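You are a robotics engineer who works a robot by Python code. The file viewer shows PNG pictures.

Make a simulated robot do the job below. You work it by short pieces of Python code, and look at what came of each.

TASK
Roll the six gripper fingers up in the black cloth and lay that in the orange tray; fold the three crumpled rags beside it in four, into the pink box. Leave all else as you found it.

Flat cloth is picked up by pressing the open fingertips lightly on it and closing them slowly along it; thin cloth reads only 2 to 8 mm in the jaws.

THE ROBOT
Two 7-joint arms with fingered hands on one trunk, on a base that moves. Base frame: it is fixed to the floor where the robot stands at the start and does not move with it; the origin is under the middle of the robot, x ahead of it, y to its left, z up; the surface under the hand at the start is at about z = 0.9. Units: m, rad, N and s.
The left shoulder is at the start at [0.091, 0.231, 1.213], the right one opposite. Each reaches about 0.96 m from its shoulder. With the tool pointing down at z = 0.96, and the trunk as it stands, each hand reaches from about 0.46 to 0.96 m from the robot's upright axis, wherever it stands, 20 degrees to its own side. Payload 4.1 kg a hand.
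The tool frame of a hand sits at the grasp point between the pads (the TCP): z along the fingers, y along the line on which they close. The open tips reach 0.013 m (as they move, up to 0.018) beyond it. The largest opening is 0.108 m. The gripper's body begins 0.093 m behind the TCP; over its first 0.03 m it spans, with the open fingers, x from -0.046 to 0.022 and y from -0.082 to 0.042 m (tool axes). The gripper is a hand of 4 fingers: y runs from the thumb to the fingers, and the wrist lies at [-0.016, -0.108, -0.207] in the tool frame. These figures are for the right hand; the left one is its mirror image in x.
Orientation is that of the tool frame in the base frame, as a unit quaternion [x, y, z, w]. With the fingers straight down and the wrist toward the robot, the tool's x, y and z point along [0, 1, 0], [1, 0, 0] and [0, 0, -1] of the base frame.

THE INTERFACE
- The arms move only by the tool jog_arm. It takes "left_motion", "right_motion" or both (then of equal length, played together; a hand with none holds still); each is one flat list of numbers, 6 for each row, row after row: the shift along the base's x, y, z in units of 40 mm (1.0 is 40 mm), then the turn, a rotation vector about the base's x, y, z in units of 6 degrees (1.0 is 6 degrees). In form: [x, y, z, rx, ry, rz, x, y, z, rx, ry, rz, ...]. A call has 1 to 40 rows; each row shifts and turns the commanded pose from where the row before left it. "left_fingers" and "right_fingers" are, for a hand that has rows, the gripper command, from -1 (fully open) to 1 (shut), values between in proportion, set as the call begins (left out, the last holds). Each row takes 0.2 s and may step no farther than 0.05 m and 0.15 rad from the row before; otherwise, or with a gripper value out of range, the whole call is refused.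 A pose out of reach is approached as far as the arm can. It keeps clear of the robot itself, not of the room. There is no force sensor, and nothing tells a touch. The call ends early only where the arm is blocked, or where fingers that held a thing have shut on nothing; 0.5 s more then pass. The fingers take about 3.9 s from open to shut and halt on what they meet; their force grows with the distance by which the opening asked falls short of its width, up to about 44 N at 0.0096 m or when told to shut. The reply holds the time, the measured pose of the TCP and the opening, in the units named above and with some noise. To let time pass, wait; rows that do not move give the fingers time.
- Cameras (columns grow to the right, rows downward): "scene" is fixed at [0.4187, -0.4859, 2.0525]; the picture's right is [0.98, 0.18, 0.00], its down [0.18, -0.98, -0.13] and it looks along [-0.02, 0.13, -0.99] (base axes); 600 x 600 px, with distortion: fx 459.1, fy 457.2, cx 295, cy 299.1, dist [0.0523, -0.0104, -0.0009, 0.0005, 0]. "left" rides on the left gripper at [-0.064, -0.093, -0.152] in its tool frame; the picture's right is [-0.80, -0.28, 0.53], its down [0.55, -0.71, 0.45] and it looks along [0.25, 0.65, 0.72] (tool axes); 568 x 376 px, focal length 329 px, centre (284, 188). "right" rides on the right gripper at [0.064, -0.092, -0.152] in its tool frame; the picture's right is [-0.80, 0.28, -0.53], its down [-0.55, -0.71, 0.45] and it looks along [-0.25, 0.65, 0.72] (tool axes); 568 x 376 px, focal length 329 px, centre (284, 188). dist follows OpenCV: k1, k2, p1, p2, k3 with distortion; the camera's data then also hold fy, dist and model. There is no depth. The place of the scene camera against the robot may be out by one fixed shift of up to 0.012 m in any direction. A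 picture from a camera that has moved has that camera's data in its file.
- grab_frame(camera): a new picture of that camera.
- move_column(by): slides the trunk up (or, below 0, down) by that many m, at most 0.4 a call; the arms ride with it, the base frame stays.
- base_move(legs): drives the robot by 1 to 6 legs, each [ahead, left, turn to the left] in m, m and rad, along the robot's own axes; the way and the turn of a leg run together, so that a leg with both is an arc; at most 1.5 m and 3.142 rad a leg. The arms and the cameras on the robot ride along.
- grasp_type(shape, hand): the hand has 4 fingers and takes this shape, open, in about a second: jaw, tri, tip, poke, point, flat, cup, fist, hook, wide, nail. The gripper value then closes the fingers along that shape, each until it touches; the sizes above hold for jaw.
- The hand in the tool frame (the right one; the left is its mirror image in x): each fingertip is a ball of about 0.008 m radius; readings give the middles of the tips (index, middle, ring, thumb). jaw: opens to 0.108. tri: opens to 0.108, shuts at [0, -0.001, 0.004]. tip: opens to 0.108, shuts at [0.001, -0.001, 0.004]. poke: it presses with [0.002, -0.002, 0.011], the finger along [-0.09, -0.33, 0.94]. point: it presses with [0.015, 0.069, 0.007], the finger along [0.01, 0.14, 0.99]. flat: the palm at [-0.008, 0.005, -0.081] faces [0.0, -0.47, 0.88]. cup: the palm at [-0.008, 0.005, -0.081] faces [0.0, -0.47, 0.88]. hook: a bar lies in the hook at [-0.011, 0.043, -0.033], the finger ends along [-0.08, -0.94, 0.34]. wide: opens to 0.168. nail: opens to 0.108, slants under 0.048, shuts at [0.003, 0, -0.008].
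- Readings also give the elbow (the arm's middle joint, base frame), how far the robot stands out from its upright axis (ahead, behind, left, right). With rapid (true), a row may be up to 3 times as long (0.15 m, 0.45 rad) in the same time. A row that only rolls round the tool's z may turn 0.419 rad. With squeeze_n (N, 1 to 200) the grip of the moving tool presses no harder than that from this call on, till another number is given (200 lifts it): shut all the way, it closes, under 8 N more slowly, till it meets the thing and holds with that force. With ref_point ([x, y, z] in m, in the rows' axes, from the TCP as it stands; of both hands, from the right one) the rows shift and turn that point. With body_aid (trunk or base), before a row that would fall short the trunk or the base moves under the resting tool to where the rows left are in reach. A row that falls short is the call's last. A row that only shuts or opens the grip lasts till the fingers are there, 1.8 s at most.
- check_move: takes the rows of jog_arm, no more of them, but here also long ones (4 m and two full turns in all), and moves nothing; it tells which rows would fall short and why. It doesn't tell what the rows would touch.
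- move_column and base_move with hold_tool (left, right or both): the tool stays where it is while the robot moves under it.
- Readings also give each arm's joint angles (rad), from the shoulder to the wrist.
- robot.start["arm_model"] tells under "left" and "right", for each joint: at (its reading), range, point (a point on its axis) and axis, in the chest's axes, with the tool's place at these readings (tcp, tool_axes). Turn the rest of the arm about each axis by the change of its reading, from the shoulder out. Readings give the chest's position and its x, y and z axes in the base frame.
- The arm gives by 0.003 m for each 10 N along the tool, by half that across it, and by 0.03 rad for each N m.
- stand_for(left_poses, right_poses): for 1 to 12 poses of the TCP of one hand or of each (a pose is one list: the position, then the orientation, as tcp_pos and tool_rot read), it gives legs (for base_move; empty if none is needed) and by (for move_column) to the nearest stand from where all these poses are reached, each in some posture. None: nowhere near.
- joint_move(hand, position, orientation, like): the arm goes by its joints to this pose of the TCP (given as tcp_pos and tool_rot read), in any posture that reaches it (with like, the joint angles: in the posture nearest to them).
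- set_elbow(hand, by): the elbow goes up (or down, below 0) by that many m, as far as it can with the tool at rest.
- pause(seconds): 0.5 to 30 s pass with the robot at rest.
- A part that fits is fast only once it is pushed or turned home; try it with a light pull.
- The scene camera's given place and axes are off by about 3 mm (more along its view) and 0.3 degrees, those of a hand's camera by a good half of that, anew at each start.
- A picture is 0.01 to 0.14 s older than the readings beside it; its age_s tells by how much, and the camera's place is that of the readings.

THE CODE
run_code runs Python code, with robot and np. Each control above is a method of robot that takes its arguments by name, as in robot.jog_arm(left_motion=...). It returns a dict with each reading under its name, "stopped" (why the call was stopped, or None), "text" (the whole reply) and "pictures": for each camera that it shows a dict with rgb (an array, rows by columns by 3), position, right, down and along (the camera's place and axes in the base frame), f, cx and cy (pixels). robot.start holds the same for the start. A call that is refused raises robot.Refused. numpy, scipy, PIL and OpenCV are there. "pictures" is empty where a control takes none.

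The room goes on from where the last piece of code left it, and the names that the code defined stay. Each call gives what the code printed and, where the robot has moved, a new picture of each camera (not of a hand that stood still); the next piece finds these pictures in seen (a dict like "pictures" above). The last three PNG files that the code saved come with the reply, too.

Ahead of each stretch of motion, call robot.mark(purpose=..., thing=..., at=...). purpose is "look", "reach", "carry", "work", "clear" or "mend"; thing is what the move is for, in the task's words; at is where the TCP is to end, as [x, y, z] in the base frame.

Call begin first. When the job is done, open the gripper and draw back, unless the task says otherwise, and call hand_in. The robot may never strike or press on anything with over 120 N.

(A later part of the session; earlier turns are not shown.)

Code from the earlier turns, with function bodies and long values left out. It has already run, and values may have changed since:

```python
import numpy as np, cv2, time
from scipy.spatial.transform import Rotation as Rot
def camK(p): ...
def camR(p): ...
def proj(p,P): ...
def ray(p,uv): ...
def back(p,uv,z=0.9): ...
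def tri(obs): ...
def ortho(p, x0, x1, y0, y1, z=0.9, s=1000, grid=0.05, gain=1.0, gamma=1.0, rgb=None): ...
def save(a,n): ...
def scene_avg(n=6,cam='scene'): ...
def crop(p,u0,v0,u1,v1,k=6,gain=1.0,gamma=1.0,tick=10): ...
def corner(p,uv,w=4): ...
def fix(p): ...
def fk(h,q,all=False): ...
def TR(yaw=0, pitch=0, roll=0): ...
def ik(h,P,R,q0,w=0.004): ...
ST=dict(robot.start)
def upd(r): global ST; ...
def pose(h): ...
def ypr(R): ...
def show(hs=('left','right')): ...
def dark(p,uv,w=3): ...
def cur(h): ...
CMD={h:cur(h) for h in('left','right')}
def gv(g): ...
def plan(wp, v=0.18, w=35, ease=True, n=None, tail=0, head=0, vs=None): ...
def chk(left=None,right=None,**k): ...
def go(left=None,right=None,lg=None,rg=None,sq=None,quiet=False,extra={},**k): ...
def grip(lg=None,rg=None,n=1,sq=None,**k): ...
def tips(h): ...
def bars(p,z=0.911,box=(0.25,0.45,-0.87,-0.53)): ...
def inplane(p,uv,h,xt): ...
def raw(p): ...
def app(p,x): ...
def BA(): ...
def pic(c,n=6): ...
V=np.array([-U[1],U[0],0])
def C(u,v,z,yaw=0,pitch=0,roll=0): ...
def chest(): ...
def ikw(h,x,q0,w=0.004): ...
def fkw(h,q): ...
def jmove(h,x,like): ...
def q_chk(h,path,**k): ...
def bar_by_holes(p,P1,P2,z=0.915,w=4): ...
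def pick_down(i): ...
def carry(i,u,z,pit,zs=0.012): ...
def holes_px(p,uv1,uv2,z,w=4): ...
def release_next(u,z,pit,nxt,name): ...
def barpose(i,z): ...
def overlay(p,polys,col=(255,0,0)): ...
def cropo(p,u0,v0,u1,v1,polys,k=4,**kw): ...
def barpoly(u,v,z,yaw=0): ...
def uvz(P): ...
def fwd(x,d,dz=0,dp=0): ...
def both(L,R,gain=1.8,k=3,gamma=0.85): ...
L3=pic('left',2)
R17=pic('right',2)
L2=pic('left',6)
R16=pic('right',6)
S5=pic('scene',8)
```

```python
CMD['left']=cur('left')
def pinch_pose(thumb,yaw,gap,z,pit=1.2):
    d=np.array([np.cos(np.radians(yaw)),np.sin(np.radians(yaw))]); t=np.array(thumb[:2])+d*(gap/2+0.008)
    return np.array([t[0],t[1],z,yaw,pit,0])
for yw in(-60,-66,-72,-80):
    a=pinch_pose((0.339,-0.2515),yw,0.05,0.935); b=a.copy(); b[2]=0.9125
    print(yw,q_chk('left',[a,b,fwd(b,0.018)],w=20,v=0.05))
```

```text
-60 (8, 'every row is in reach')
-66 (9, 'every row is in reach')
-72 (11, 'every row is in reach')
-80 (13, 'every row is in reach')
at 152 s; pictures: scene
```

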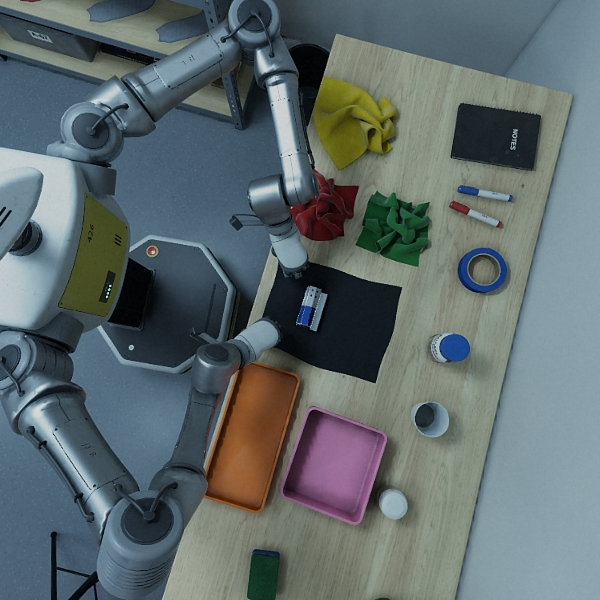

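```python
a=pinch_pose((0.340,-0.2515),-78,0.05,0.942); b=a.copy(); b[2]=0.9126
print(q_chk('left',[a,b,fwd(b,0.018),C(.03,.07,.945,-70),C(.08,.072,.975,-68),C(.125,.072,.935,-65)],w=20,v=0.05))
go(left=[a],lg=0.05,w=14)
show(['left'])
go(left=[b],v=0.04)
print(tips('left'),ST['left_fingertips'])
L2=pic('left',2);R16=pic('right',2)
save(np.hstack([crop(L2,220,150,400,340,k=4,tick=20,gain=1.8),crop(R16,120,0,300,190,k=4,tick=20,gain=1.8)]),'a.png')
```

```text
(28, 'every row is in reach')
  left [0.3469, -0.2848, 0.9415, -78.0645, 1.2531, -0.131] err [ 0.  -1.  -0.5 -0.1  0.1 -0.1] gap 0.0481 t 155.7
left [0.3469, -0.2848, 0.9415] [-78.1   1.3  -0.1] gap 0.0481 q [2.206, 0.752, -2.463, 2.025, -2.381, -0.223, -2.046] elb [0.244, -0.056, 1.448]
t 155.7 stopped None base [-0.1388, -0.3758, 0.009] chest [-0.1334, -0.376, 1.1888]
  left [0.3472, -0.2848, 0.9139, -78.065, 1.0253, -0.1072] err [ 0.3 -1.   1.3 -0.1 -0.2 -0.1] gap 0.0483 t 157.2
[[ 0.3444 -0.3176  0.9109]
 [ 0.3642 -0.3149  0.9104]
 [ 0.3719 -0.2711  0.9737]
 [ 0.3426 -0.2521  0.91  ]] [[-0.0095, 0.0315, 0.0036], [0.0104, 0.0329, 0.0041], [0.0269, -0.0072, -0.06], [0.0023, -0.033, 0.0033]]
at 157 s; pictures: scene, left, a.png
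```

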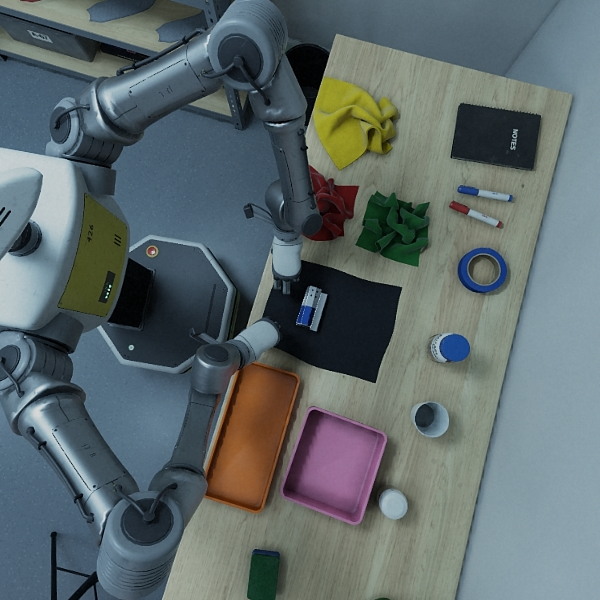

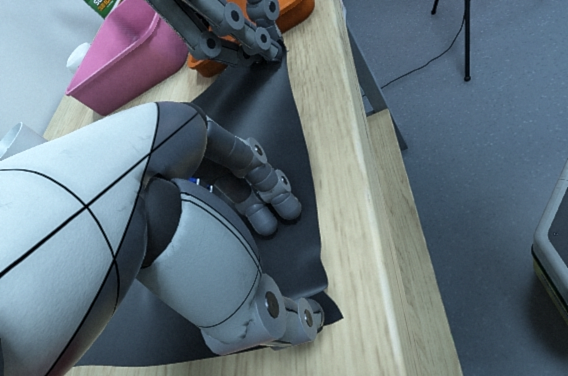

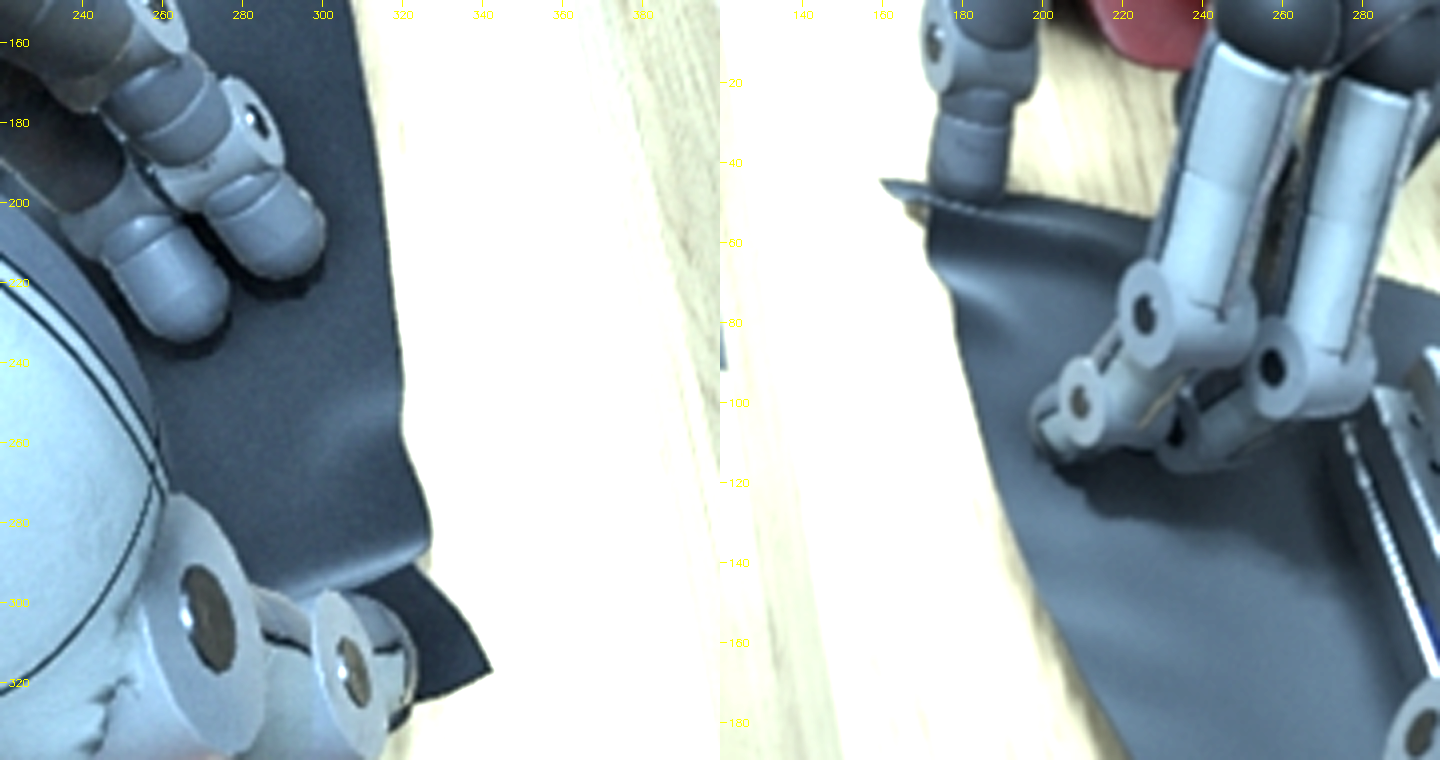

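```python
x=fwd(CMD['left'],0.002,-0.0004,-0.8)
go(left=[x,fwd(x,0.014,0,-0.4)],lg=0,sq=15,n=9,ease=False,tail=2,vs=[.01,.009])
print(tips('left'),ST['left_fingertips'],uvz(CMD['left']))
L2=pic('left',2);R16=pic('right',2)
save(np.hstack([crop(L2,220,150,400,340,k=4,tick=20,gain=1.8),crop(R16,120,0,300,190,k=4,tick=20,gain=1.8)]),'a.png')
```

```text
left [0.3507, -0.3007, 0.9145, -77.9518, 0.2158, -0.1379] err [ 0.5 -1.3  2.3  0.   0.2 -0.1] gap 0.0 t 159.9
[[ 0.3423 -0.3093  0.9092]
 [ 0.3599 -0.3022  0.9088]
 [ 0.3756 -0.2878  0.9744]
 [ 0.3481 -0.2921  0.9095]] [[-0.01, 0.0066, 0.0053], [0.0087, 0.0034, 0.0057], [0.0269, -0.0072, -0.06], [-0.0007, -0.009, 0.005]] [0.026  0.0574 0.9122]
at 160 s; pictures: scene, left, a.png
```

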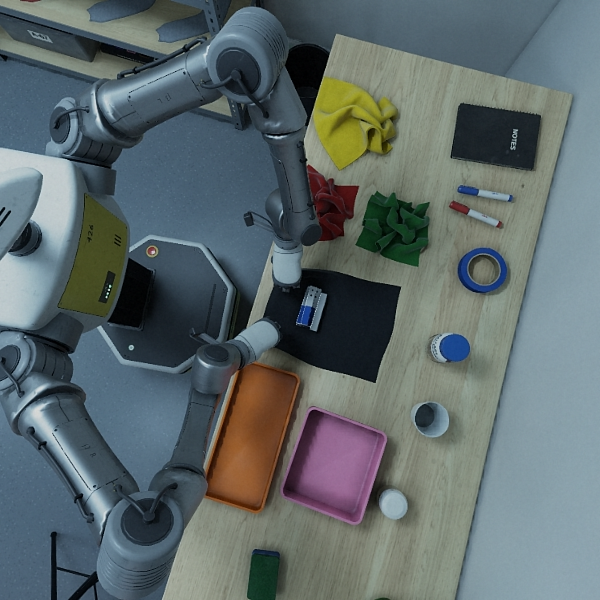

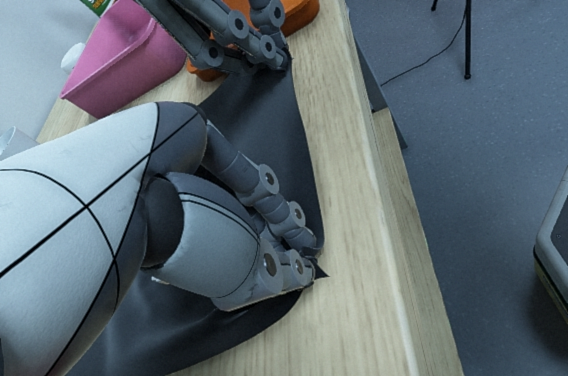

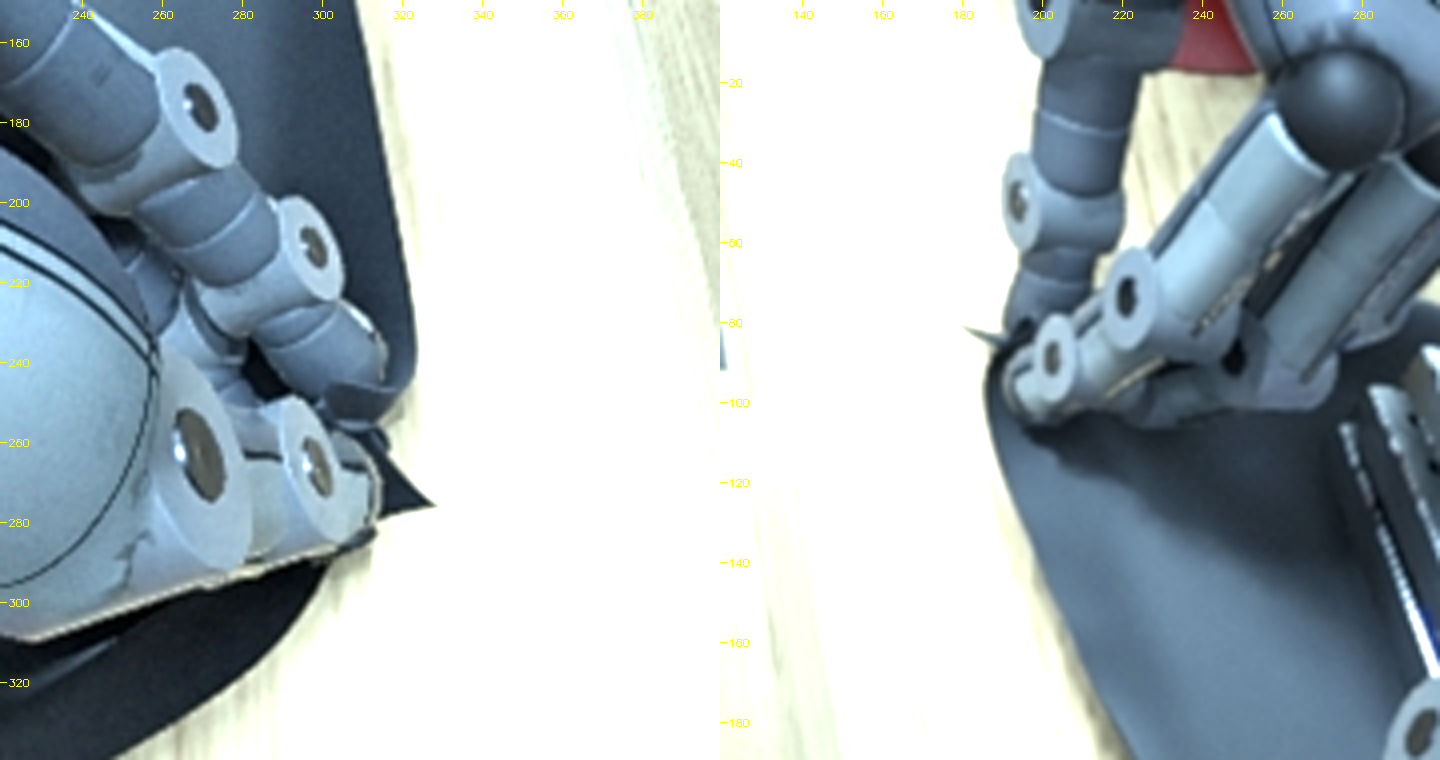

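```python
robot.mark(purpose='work',thing='black cloth: turn the near edge over the gripper fingers',at=C(.13,.07,0.935)[:3].tolist())
go(left=[C(.030,.066,.944,-70,0)],v=0.04)
print(ST['left_fingertips'])
L2=pic('left',2);R16=pic('right',2);S5=pic('scene',4)
save(np.hstack([crop(L2,100,50,420,376,k=2,tick=20,gain=1.8),crop(R16,120,0,440,326,k=2,tick=20,gain=1.8)]),'a.png')
save(ortho(S5,0.27,0.68,-0.56,-0.2,z=0.91,s=2000,gain=2.2,gamma=0.7),'b.png')
```

```text
left [0.3556, -0.2932, 0.9435, -77.3698, 0.2026, -0.253] err [ 0.3 -1.8 -0.5  0.   0.2 -0.3] gap 0.0 t 161.7
[[-0.01, 0.0047, 0.0037], [0.0069, 0.0029, 0.0048], [0.0263, -0.0042, -0.0708], [-0.0009, -0.0087, 0.004]]
at 162 s; pictures: scene, left, a.png, b.png
```

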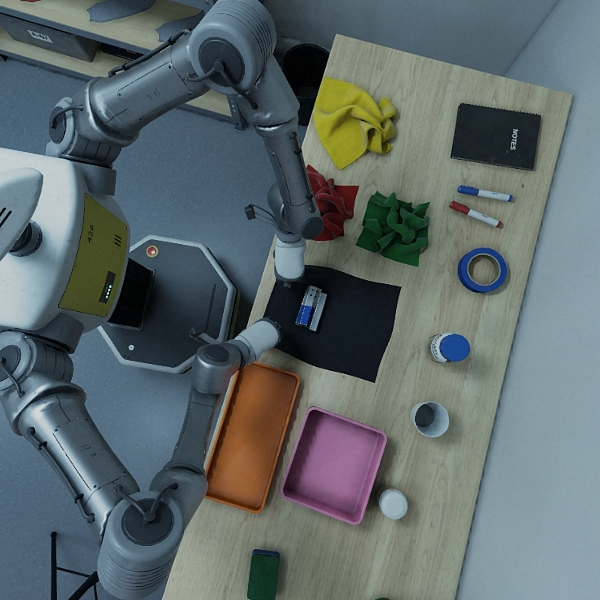

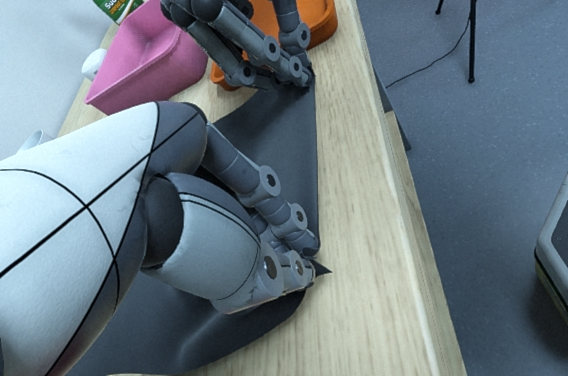

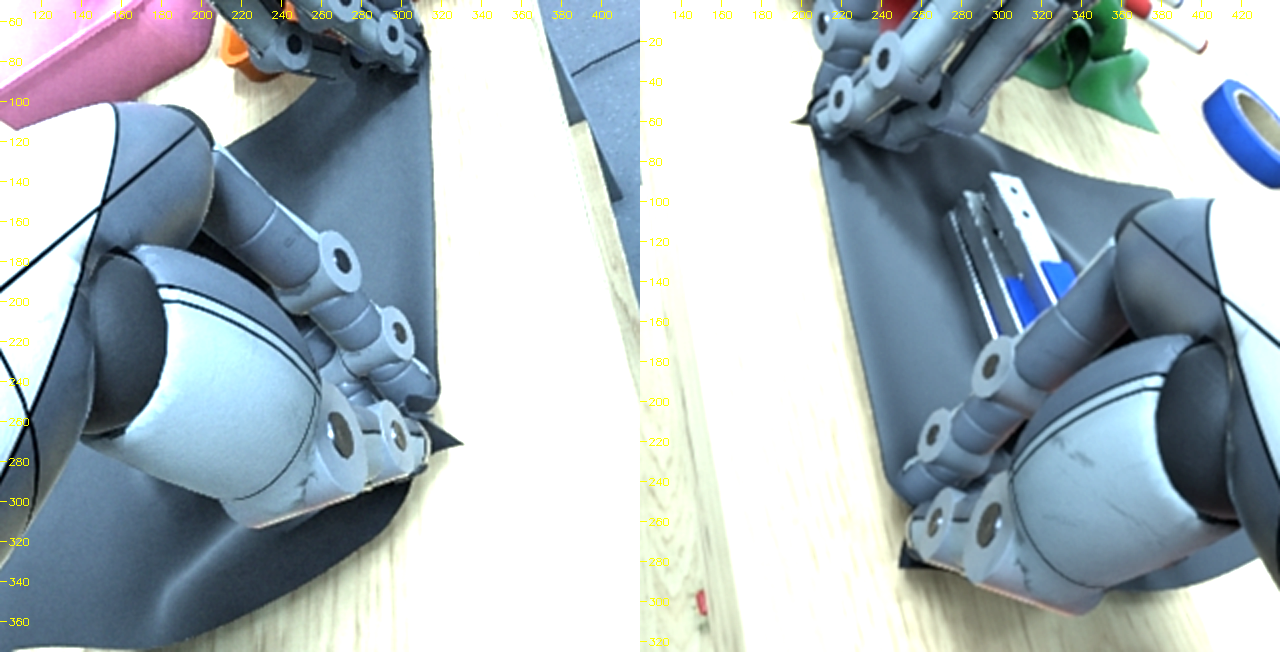

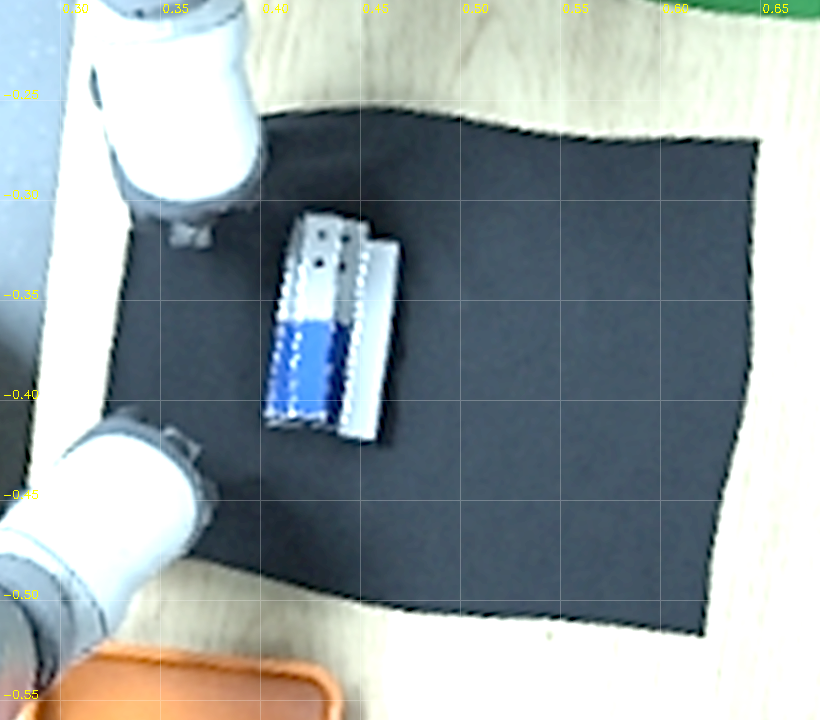

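```python
def rolled(x,phi,axis=V):
    x=np.array(x,float).copy(); x[3:]=ypr(Rot.from_rotvec(np.array(axis)*np.radians(phi)).as_matrix()@TR(*x[3:])); return x
CMD['left']=cur('left');CMD['right']=cur('right')
for PH in(55,45,35):
  for yl in(-70,-55):
    pl=[rolled(C(.052,.066,.958,-70),PH*.27),rolled(C(.087,.066,.967,(yl-70)/2),PH*.62),rolled(C(.123,.066,.955,yl),PH)]
    pr=[rolled(C(.050,-.093,.957,55),PH*.27),rolled(C(.087,-.092,.965,60),PH*.62),rolled(C(.128,-.09,.945,65),PH)]
    rows,_=plan({'left':pl,'right':pr},v=0.05,w=20)
    print(PH,yl,robot.check_move(left_motion=rows['left'].ravel().tolist(),right_motion=rows['right'].ravel().tolist())['text'].split('\n')[0][:250])
```

```text
55 -70 every row is in reach
55 -55 every row is in reach
45 -70 every row is in reach
45 -55 every row is in reach
35 -70 every row is in reach
35 -55 every row is in reach
at 162 s; pictures: scene
```

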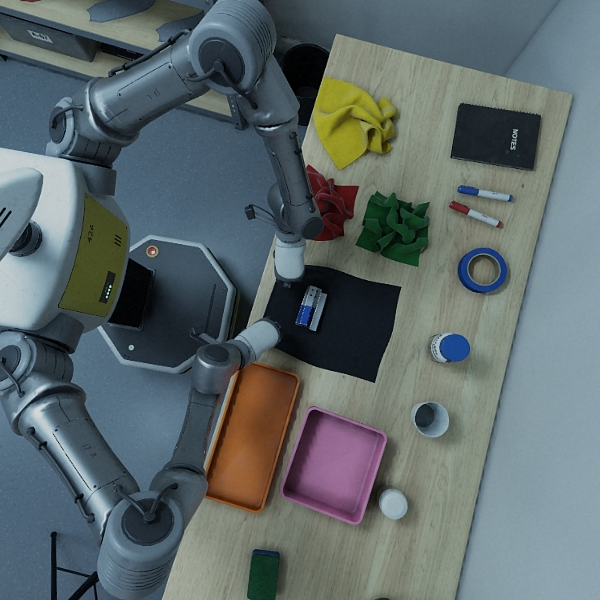

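```python
PH=55;yl=-70
pl=[rolled(C(.052,.066,.958,-70),PH*.27),rolled(C(.087,.066,.967,(yl-70)/2),PH*.62),rolled(C(.123,.066,.956,yl),PH)]
pr=[rolled(C(.050,-.093,.957,55),PH*.27),rolled(C(.087,-.092,.965,60),PH*.62),rolled(C(.128,-.09,.946,65),PH)]
go(left=pl,right=pr,v=0.05,w=18)
show(); print(ST['left_fingertips'],ST['right_fingertips'])
L2=pic('left',2);R16=pic('right',2);S5=pic('scene',4)
save(np.hstack([crop(L2,100,0,476,376,k=2,tick=20,gain=1.8),crop(R16,100,0,476,376,k=2,tick=20,gain=1.8)]),'a.png')
save(ortho(S5,0.27,0.68,-0.56,-0.2,z=0.92,s=2000,gain=2.2,gamma=0.7),'b.png')
```

```text
left [0.4478, -0.3032, 0.9565, -85.8771, -16.2142, -53.2678] err [ 0.3  0.2  0.5 -0.3  0.1  0. ] gap 0.0 t 166.1
  right [0.4323, -0.4588, 0.9463, 67.5087, -20.5309, 51.9784] err [-0.  -0.1  0.3 -0.1 -0.3 -0.3] gap 0.0 t 166.1
left [0.4478, -0.3032, 0.9565] [-85.9 -16.2 -53.3] gap 0.0 q [1.812, 0.295, -2.487, 0.794, -2.801, -1.607, -0.894] elb [0.328, -0.179, 1.273]
right [0.4323, -0.4588, 0.9463] [ 67.5 -20.5  52. ] gap 0.0 q [1.695, 0.726, -2.316, 1.267, 0.051, 1.161, 2.358] elb [0.316, -0.727, 1.275]
t 166.1 stopped None base [-0.1388, -0.3758, 0.009] chest [-0.1318, -0.3765, 1.189]
[[-0.01, 0.0047, 0.0037], [0.0069, 0.0029, 0.0048], [0.0263, -0.0042, -0.0708], [-0.0011, -0.0092, 0.0038]] [[0.0104, 0.0042, 0.0052], [-0.009, 0.0037, 0.0051], [-0.0265, -0.0044, -0.0705], [0.0018, -0.0059, 0.0027]]
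at 166 s; pictures: scene, right, left, a.png, b.png
```

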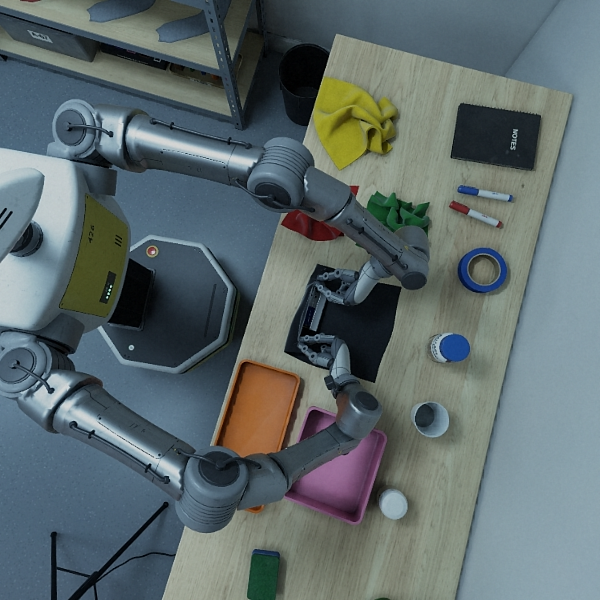

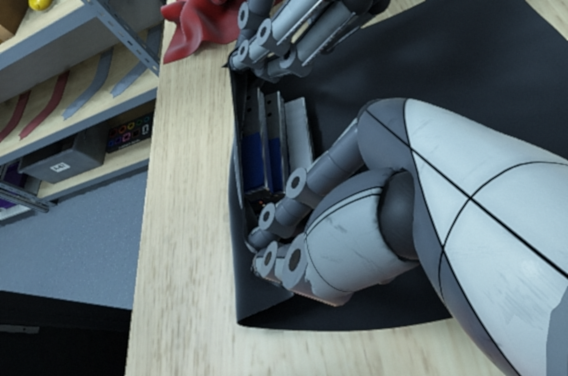

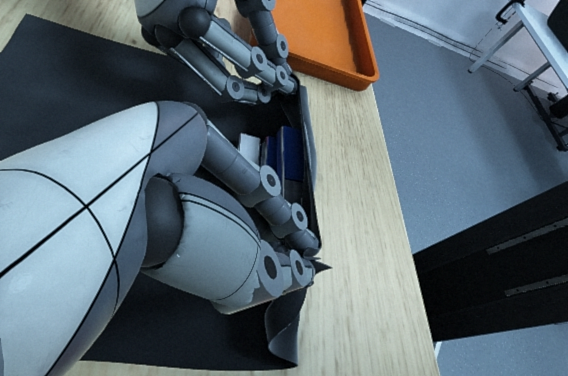

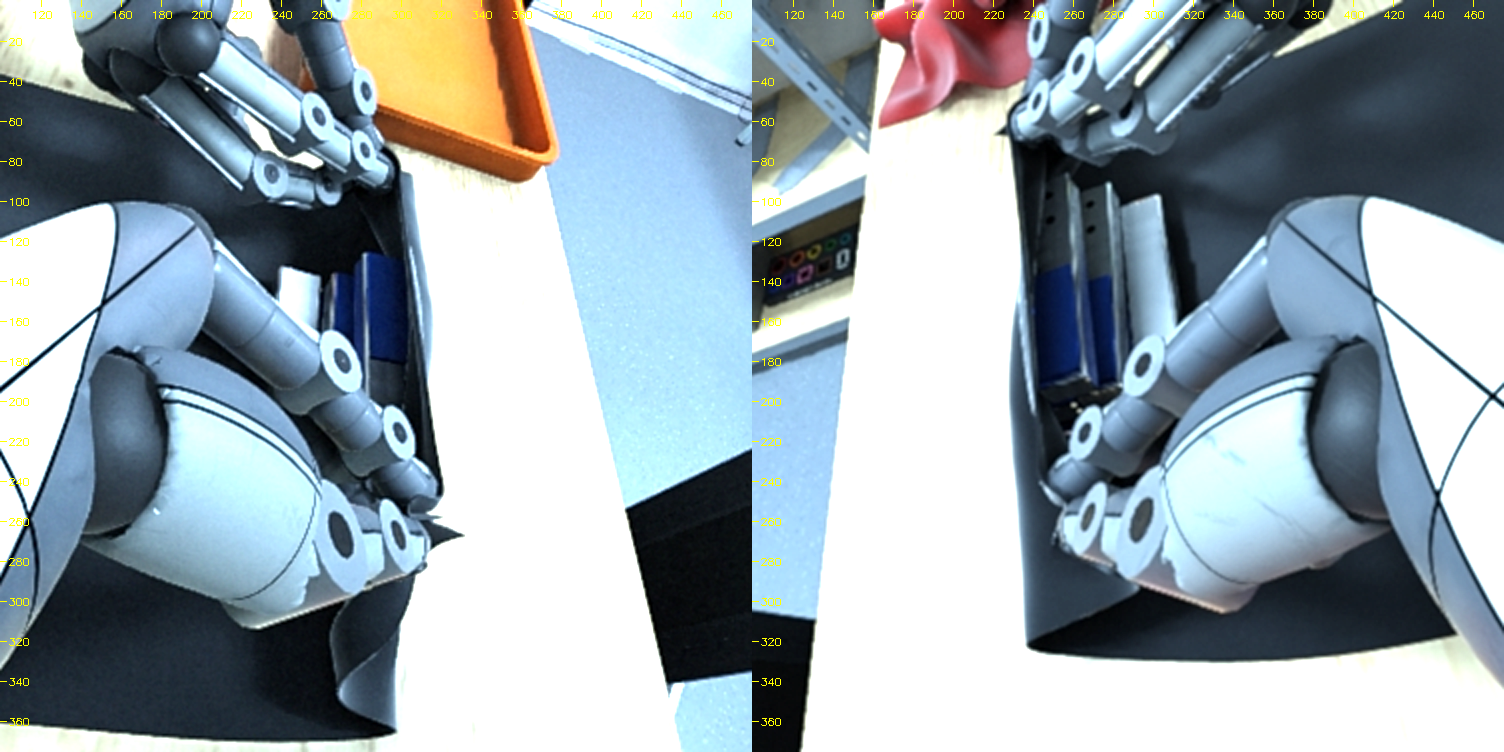

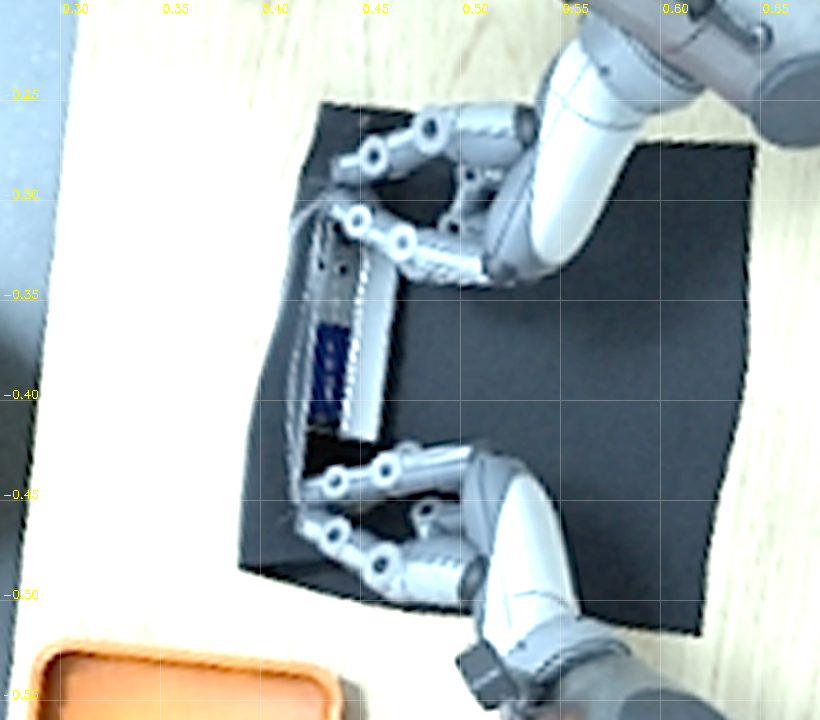

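```python
pl=[rolled(C(.134,.067,.953,-70),55),rolled(C(.143,.069,.942,-70),55)]
pr=[rolled(C(.145,-.089,.942,65),55),rolled(C(.157,-.086,.926,65),55)]
chk(left=pl,right=pr,v=0.04)
go(left=pl,right=pr,v=0.04)
print(ST['left_fingertips'],ST['right_fingertips'])
L2=pic('left',2);R16=pic('right',2);S5=pic('scene',4)
save(np.hstack([crop(L2,100,0,476,376,k=2,tick=20,gain=1.8),crop(R16,100,0,476,376,k=2,tick=20,gain=1.8)]),'a.png')
save(ortho(S5,0.27,0.68,-0.56,-0.2,z=0.92,s=2000,gain=2.2,gamma=0.7),'b.png')
```

```text
6 rows: every row is in reach
left fingertips at the last pose, as now bent (base frame): [[0.458, -0.308, 0.946], [0.467, -0.302, 0.933], [0.54, -0.298, 0.963], [0.463, -0.293, 0.943]]
right fingertips at the last pose, as now bent (base frame): [[0.454, -0.448, 0.929], [0.463, -0.458, 0.915], [0.53, -0.481, 0.948], [0.456, -0.462, 0.927]]
  left [0.4686, -0.3031, 0.9419, -85.7712, -16.2645, -53.2508] err [ 0.9 -0.1 -0.1 -0.2  0.   0.1] gap 0.0 t 168.3
  right [0.4615, -0.4591, 0.9262, 67.5087, -20.5309, 51.9784] err [-0.1 -0.6  0.2 -0.1 -0.3 -0.3] gap 0.0 t 168.3
[[-0.01, 0.0047, 0.0037], [0.0069, 0.0029, 0.0048], [0.0263, -0.0042, -0.0708], [-0.0011, -0.0092, 0.0038]] [[0.0104, 0.0042, 0.0052], [-0.0089, 0.0042, 0.0039], [-0.0265, -0.0044, -0.0705], [0.0018, -0.0059, 0.0027]]
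at 168 s; pictures: scene, right, left, a.png, b.png
```

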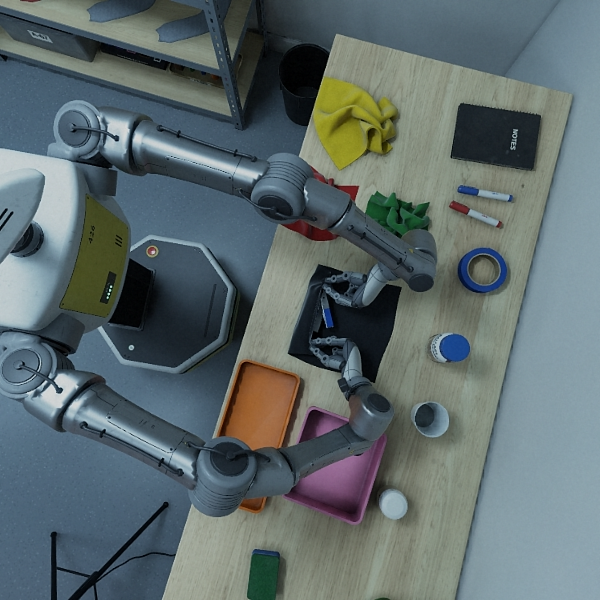

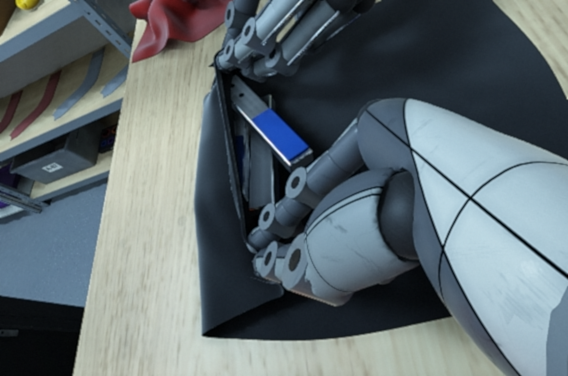

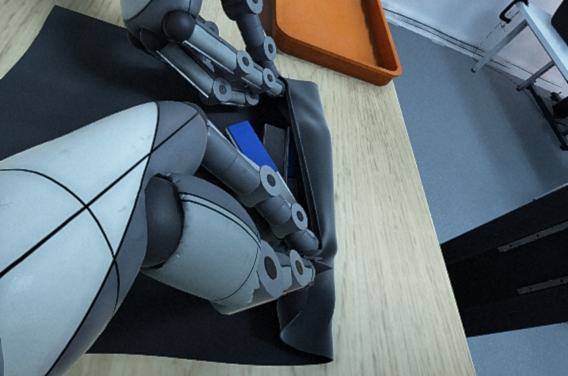

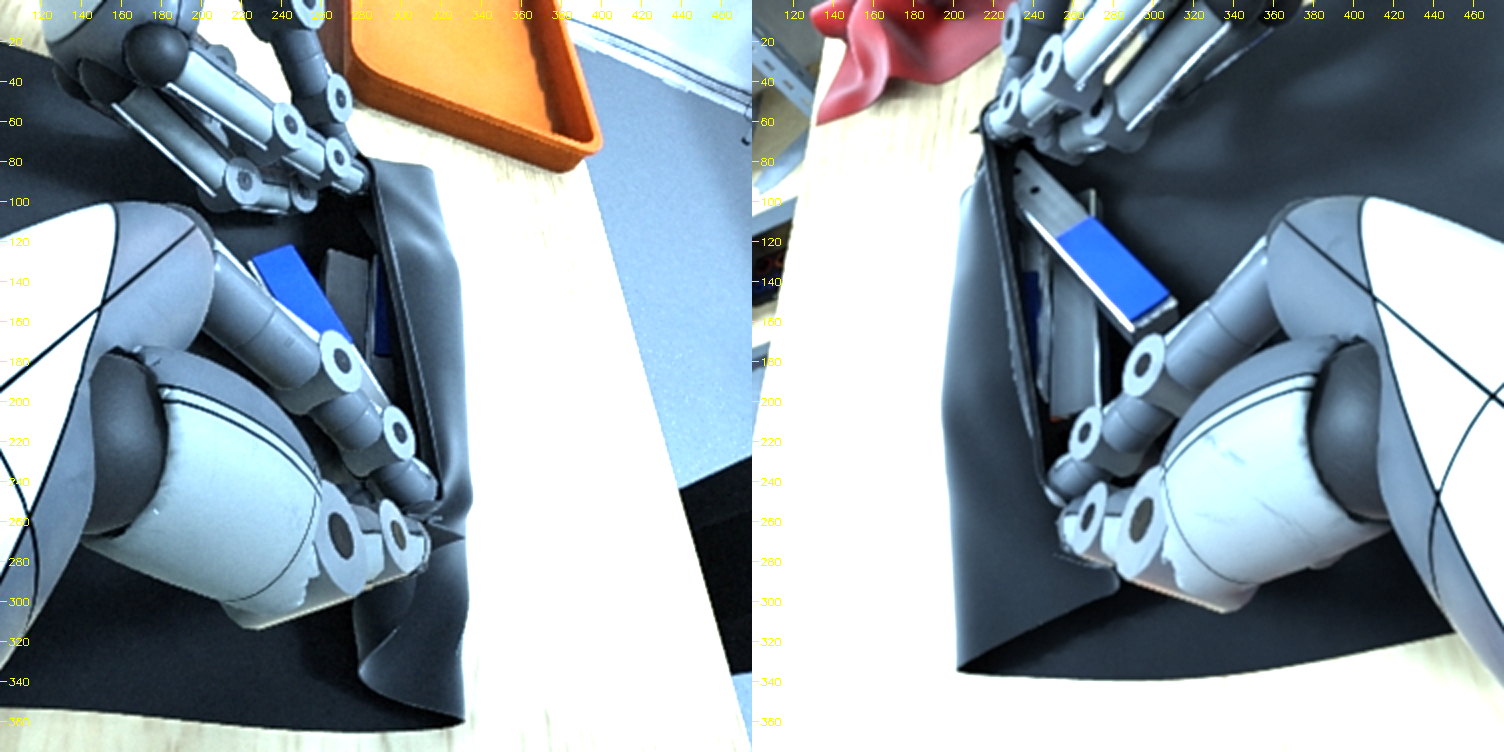

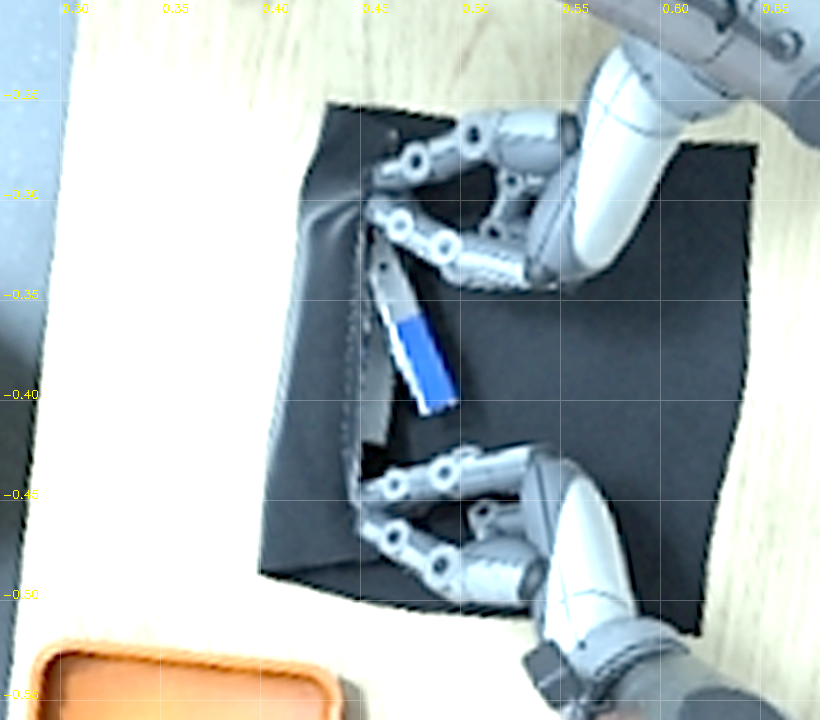

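```python
L2=pic('left',4);R16=pic('right',4);S5=pic('scene',8)
save(np.hstack([crop(L2,200,100,340,240,k=5,tick=10,gain=2.2),crop(R16,200,70,340,210,k=5,tick=10,gain=2.2)]),'a.png')
save(crop(S5,300,280,350,340,k=12,tick=10,gain=2.2),'b.png')
print(tri([(L2,(246,122)),(R16,(289,160))]),tri([(L2,(225,126)),(R16,(308,150))]))
```

```text
(array([ 0.4834, -0.4055,  0.9304]), [0.3863697492614004, 0.41921399096525486]) (array([ 0.4971, -0.4016,  0.9268]), [0.9194079637119472, 1.0322711814155128])
at 168 s; pictures: a.png, b.png
```

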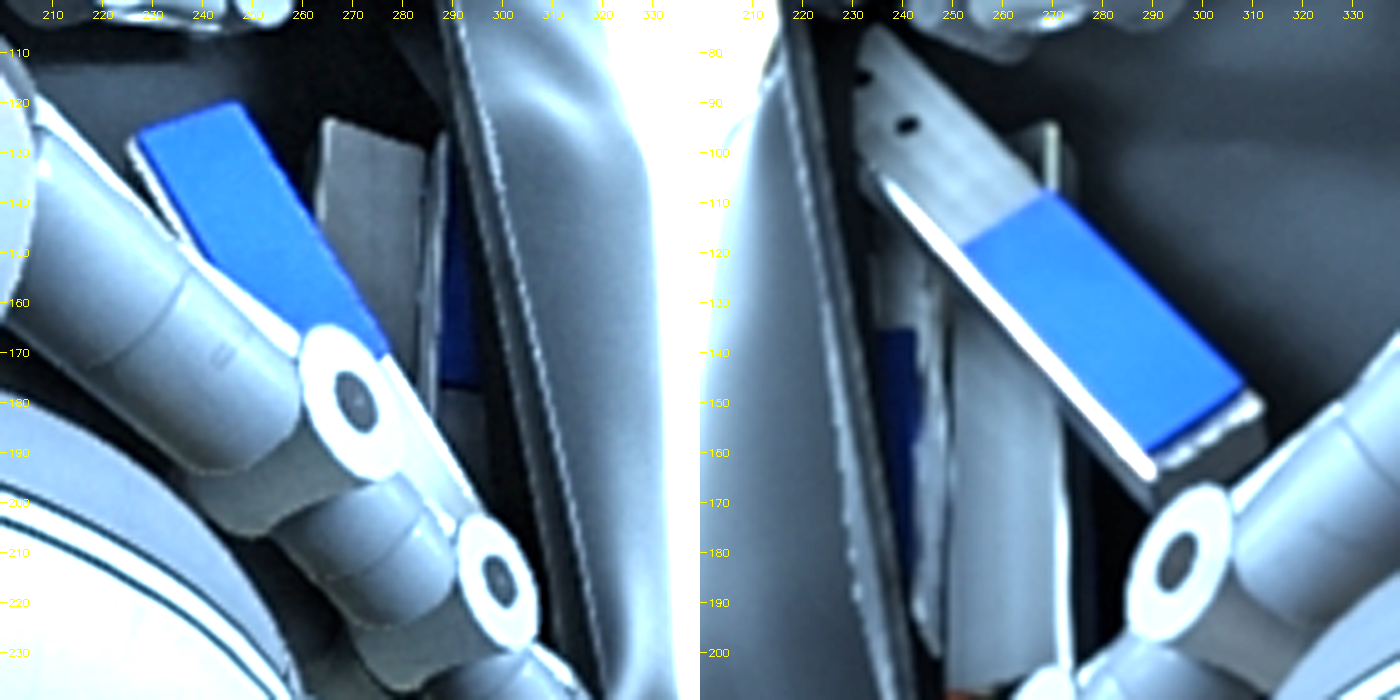

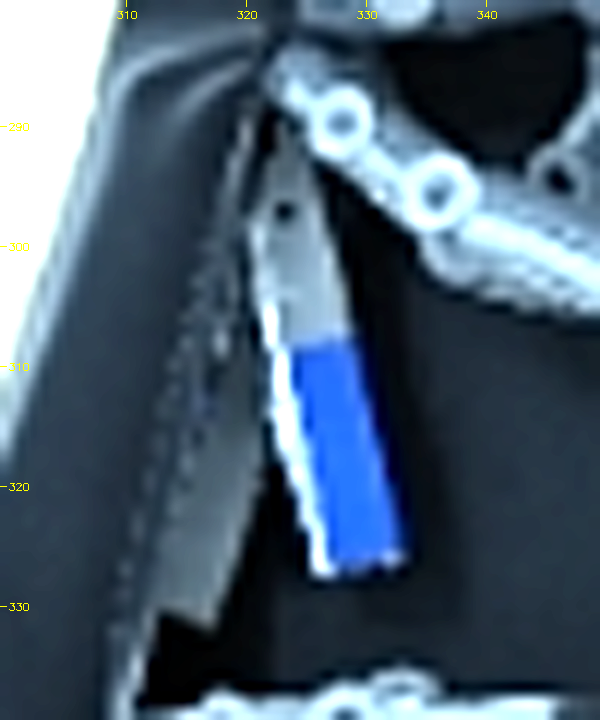

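```python
robot.mark(purpose='clear',thing='near edge of the black cloth',at=C(.19,-.085,0.945)[:3].tolist())
x=CMD['right'].copy()
go(right=[x+[0.001,0,0.001,0,0,0],rolled(C(.185,-.084,.942,65),50)],rg=0.016,vs=[.003,.06])
robot.mark(purpose='mend',thing='gripper finger dragged off the pile',at=C(.171,-.03,0.922)[:3].tolist())
pr=[rolled(C(.212,-.06,.94,65),35),rolled(C(.212,-.03,.923,65),25)]
chk(right=pr+[rolled(C(.171,-.03,.923,65),25)],v=0.07,w=20)
go(right=pr,rg=0.003,v=0.07,w=20)
print(tips('right'));show()
L2=pic('left',2);R16=pic('right',2);S5=pic('scene',4)
save(np.hstack([crop(L2,100,0,476,376,k=2,tick=20,gain=1.8),crop(R16,100,0,476,376,k=2,tick=20,gain=1.8)]),'a.png')
save(ortho(S5,0.35,0.68,-0.56,-0.2,z=0.92,s=2000,gain=2.2,gamma=0.7),'b.png')
```

```text
right [0.4892, -0.4585, 0.9418, 65.9715, -18.7606, 47.1395] err [-0.4  1.6 -0.2  0.1  0.1 -0.1] gap 0.0165 t 171.5
11 rows: every row is in reach
right fingertips at the last pose, as now bent (base frame): [[0.481, -0.385, 0.92], [0.496, -0.395, 0.913], [0.524, -0.428, 0.969], [0.473, -0.417, 0.923]]
  right [0.5231, -0.4088, 0.9234, 59.8972, -10.544, 22.7446] err [-0.3  1.3  0.4  0.2 -0.3 -0.2] gap 0.003 t 173.6
[[ 0.5183 -0.3963  0.9213]
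 [ 0.5337 -0.4063  0.9141]
 [ 0.5644 -0.4325  0.9684]
 [ 0.5162 -0.4177  0.9234]]
left [0.4687, -0.3025, 0.9415] [-85.9 -16.2 -53.3] gap 0.0 q [1.716, 0.244, -2.457, 0.581, -2.836, -1.707, -0.855] elb [0.332, -0.186, 1.229]
right [0.5231, -0.4088, 0.9234] [ 59.9 -10.5  22.7] gap 0.003 q [1.702, 0.677, -2.162, 1.213, -0.204, 0.766, 2.335] elb [0.322, -0.705, 1.275]
t 173.6 stopped None base [-0.1388, -0.3758, 0.009] chest [-0.1317, -0.3763, 1.1874]
at 174 s; pictures: scene, right, a.png, b.png
```

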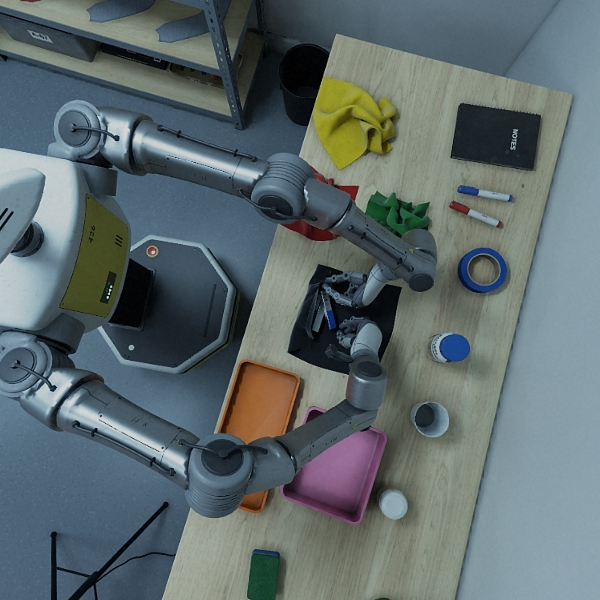

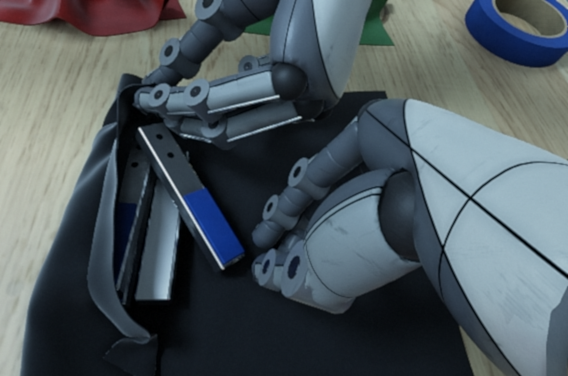

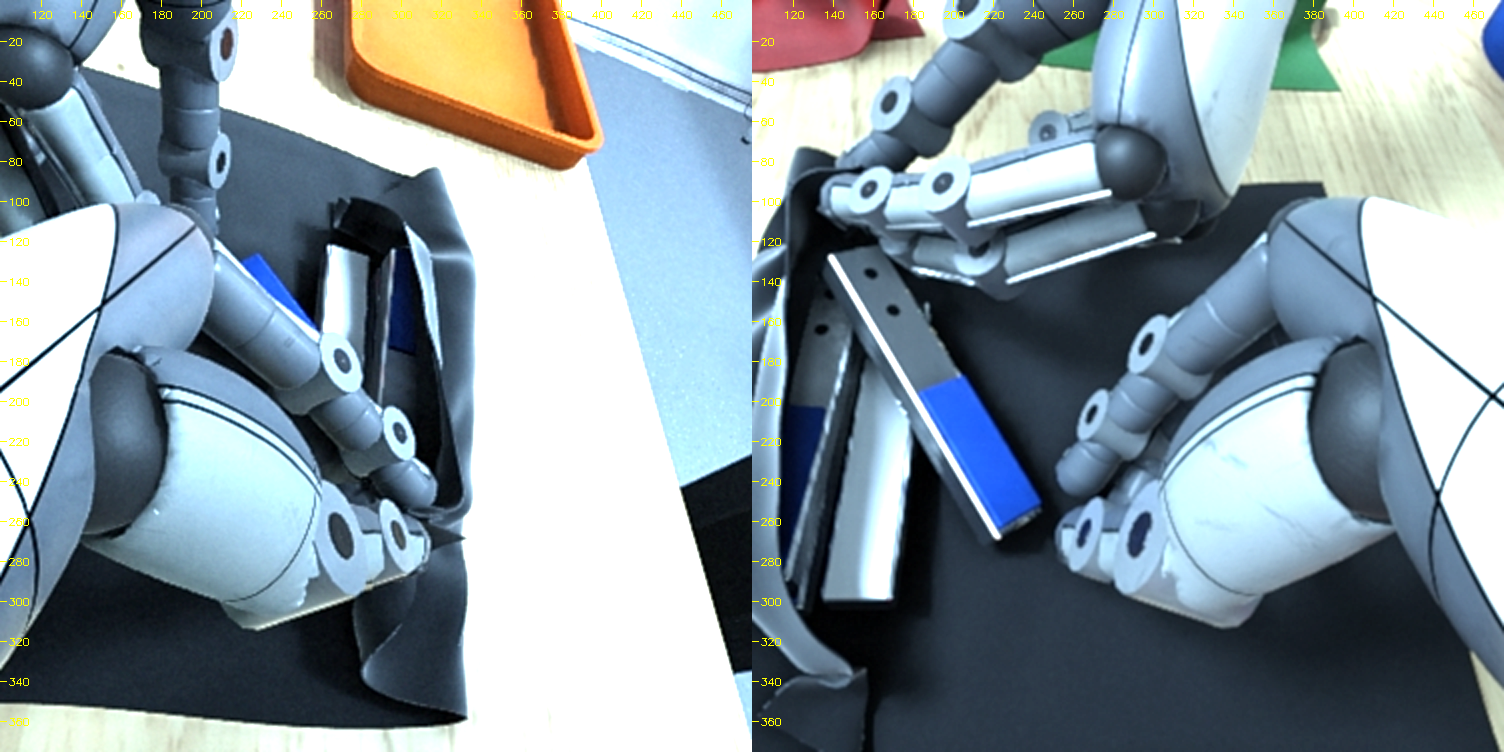

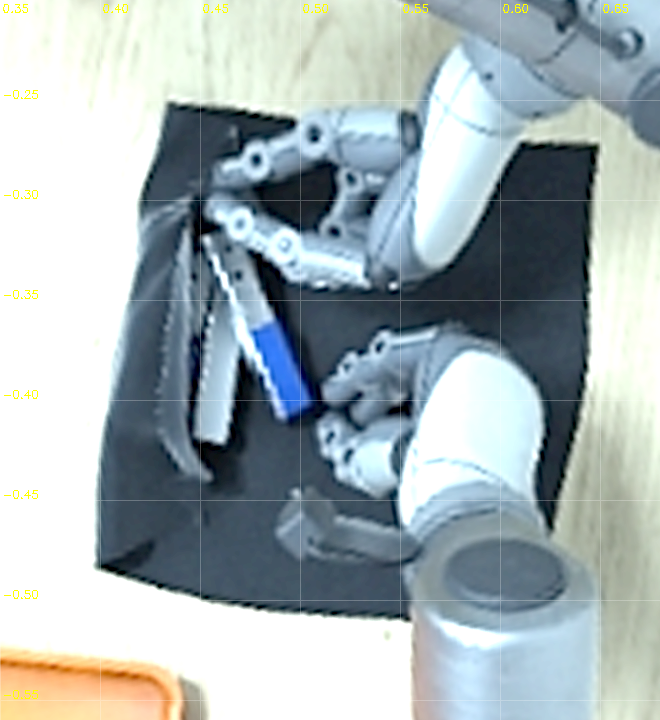

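```python
R16=pic('right',4);S5=pic('scene',8)
save(np.hstack([crop(R16,90,100,270,330,k=4,tick=10,gain=2.2),crop(S5,295,280,341,338,k=16,tick=10,gain=2.2)[:920]]),'a.png')
print(tri([(L2,(229,126.5)),(R16,(223,265))]))
for uv,s in [((159,136),(0.4635,-0.325)),((170,154),(0.4695,-0.337))]:
    print(tri([(R16,dark(R16,uv,3)),(S5,dark(S5,proj(S5,np.r_[s,.92])[0],1))]))
for z in (0.915,0.925,0.935): print(z,back(R16,[(223,265),(241,252),(139,127),(163,121),(135,300),(170,300)],z)[:,:2].round(3).tolist())
```

```text
(array([ 0.4924, -0.4089,  0.9175]), [0.31464298274109687, 0.3854197406201614])
(array([ 0.4631, -0.3255,  0.9316]), [0.329098452428063, 0.08618015042604492])
(array([ 0.4686, -0.3389,  0.9297]), [0.5139294392775199, 0.1289681836679996])
0.915 [[0.493, -0.408], [0.504, -0.402], [0.448, -0.303], [0.463, -0.299], [0.445, -0.419], [0.463, -0.422]]
0.925 [[0.493, -0.411], [0.503, -0.406], [0.45, -0.311], [0.465, -0.308], [0.448, -0.422], [0.464, -0.425]]
0.935 [[0.493, -0.414], [0.503, -0.409], [0.452, -0.32], [0.466, -0.316], [0.45, -0.424], [0.466, -0.427]]
at 174 s; pictures: a.png
```

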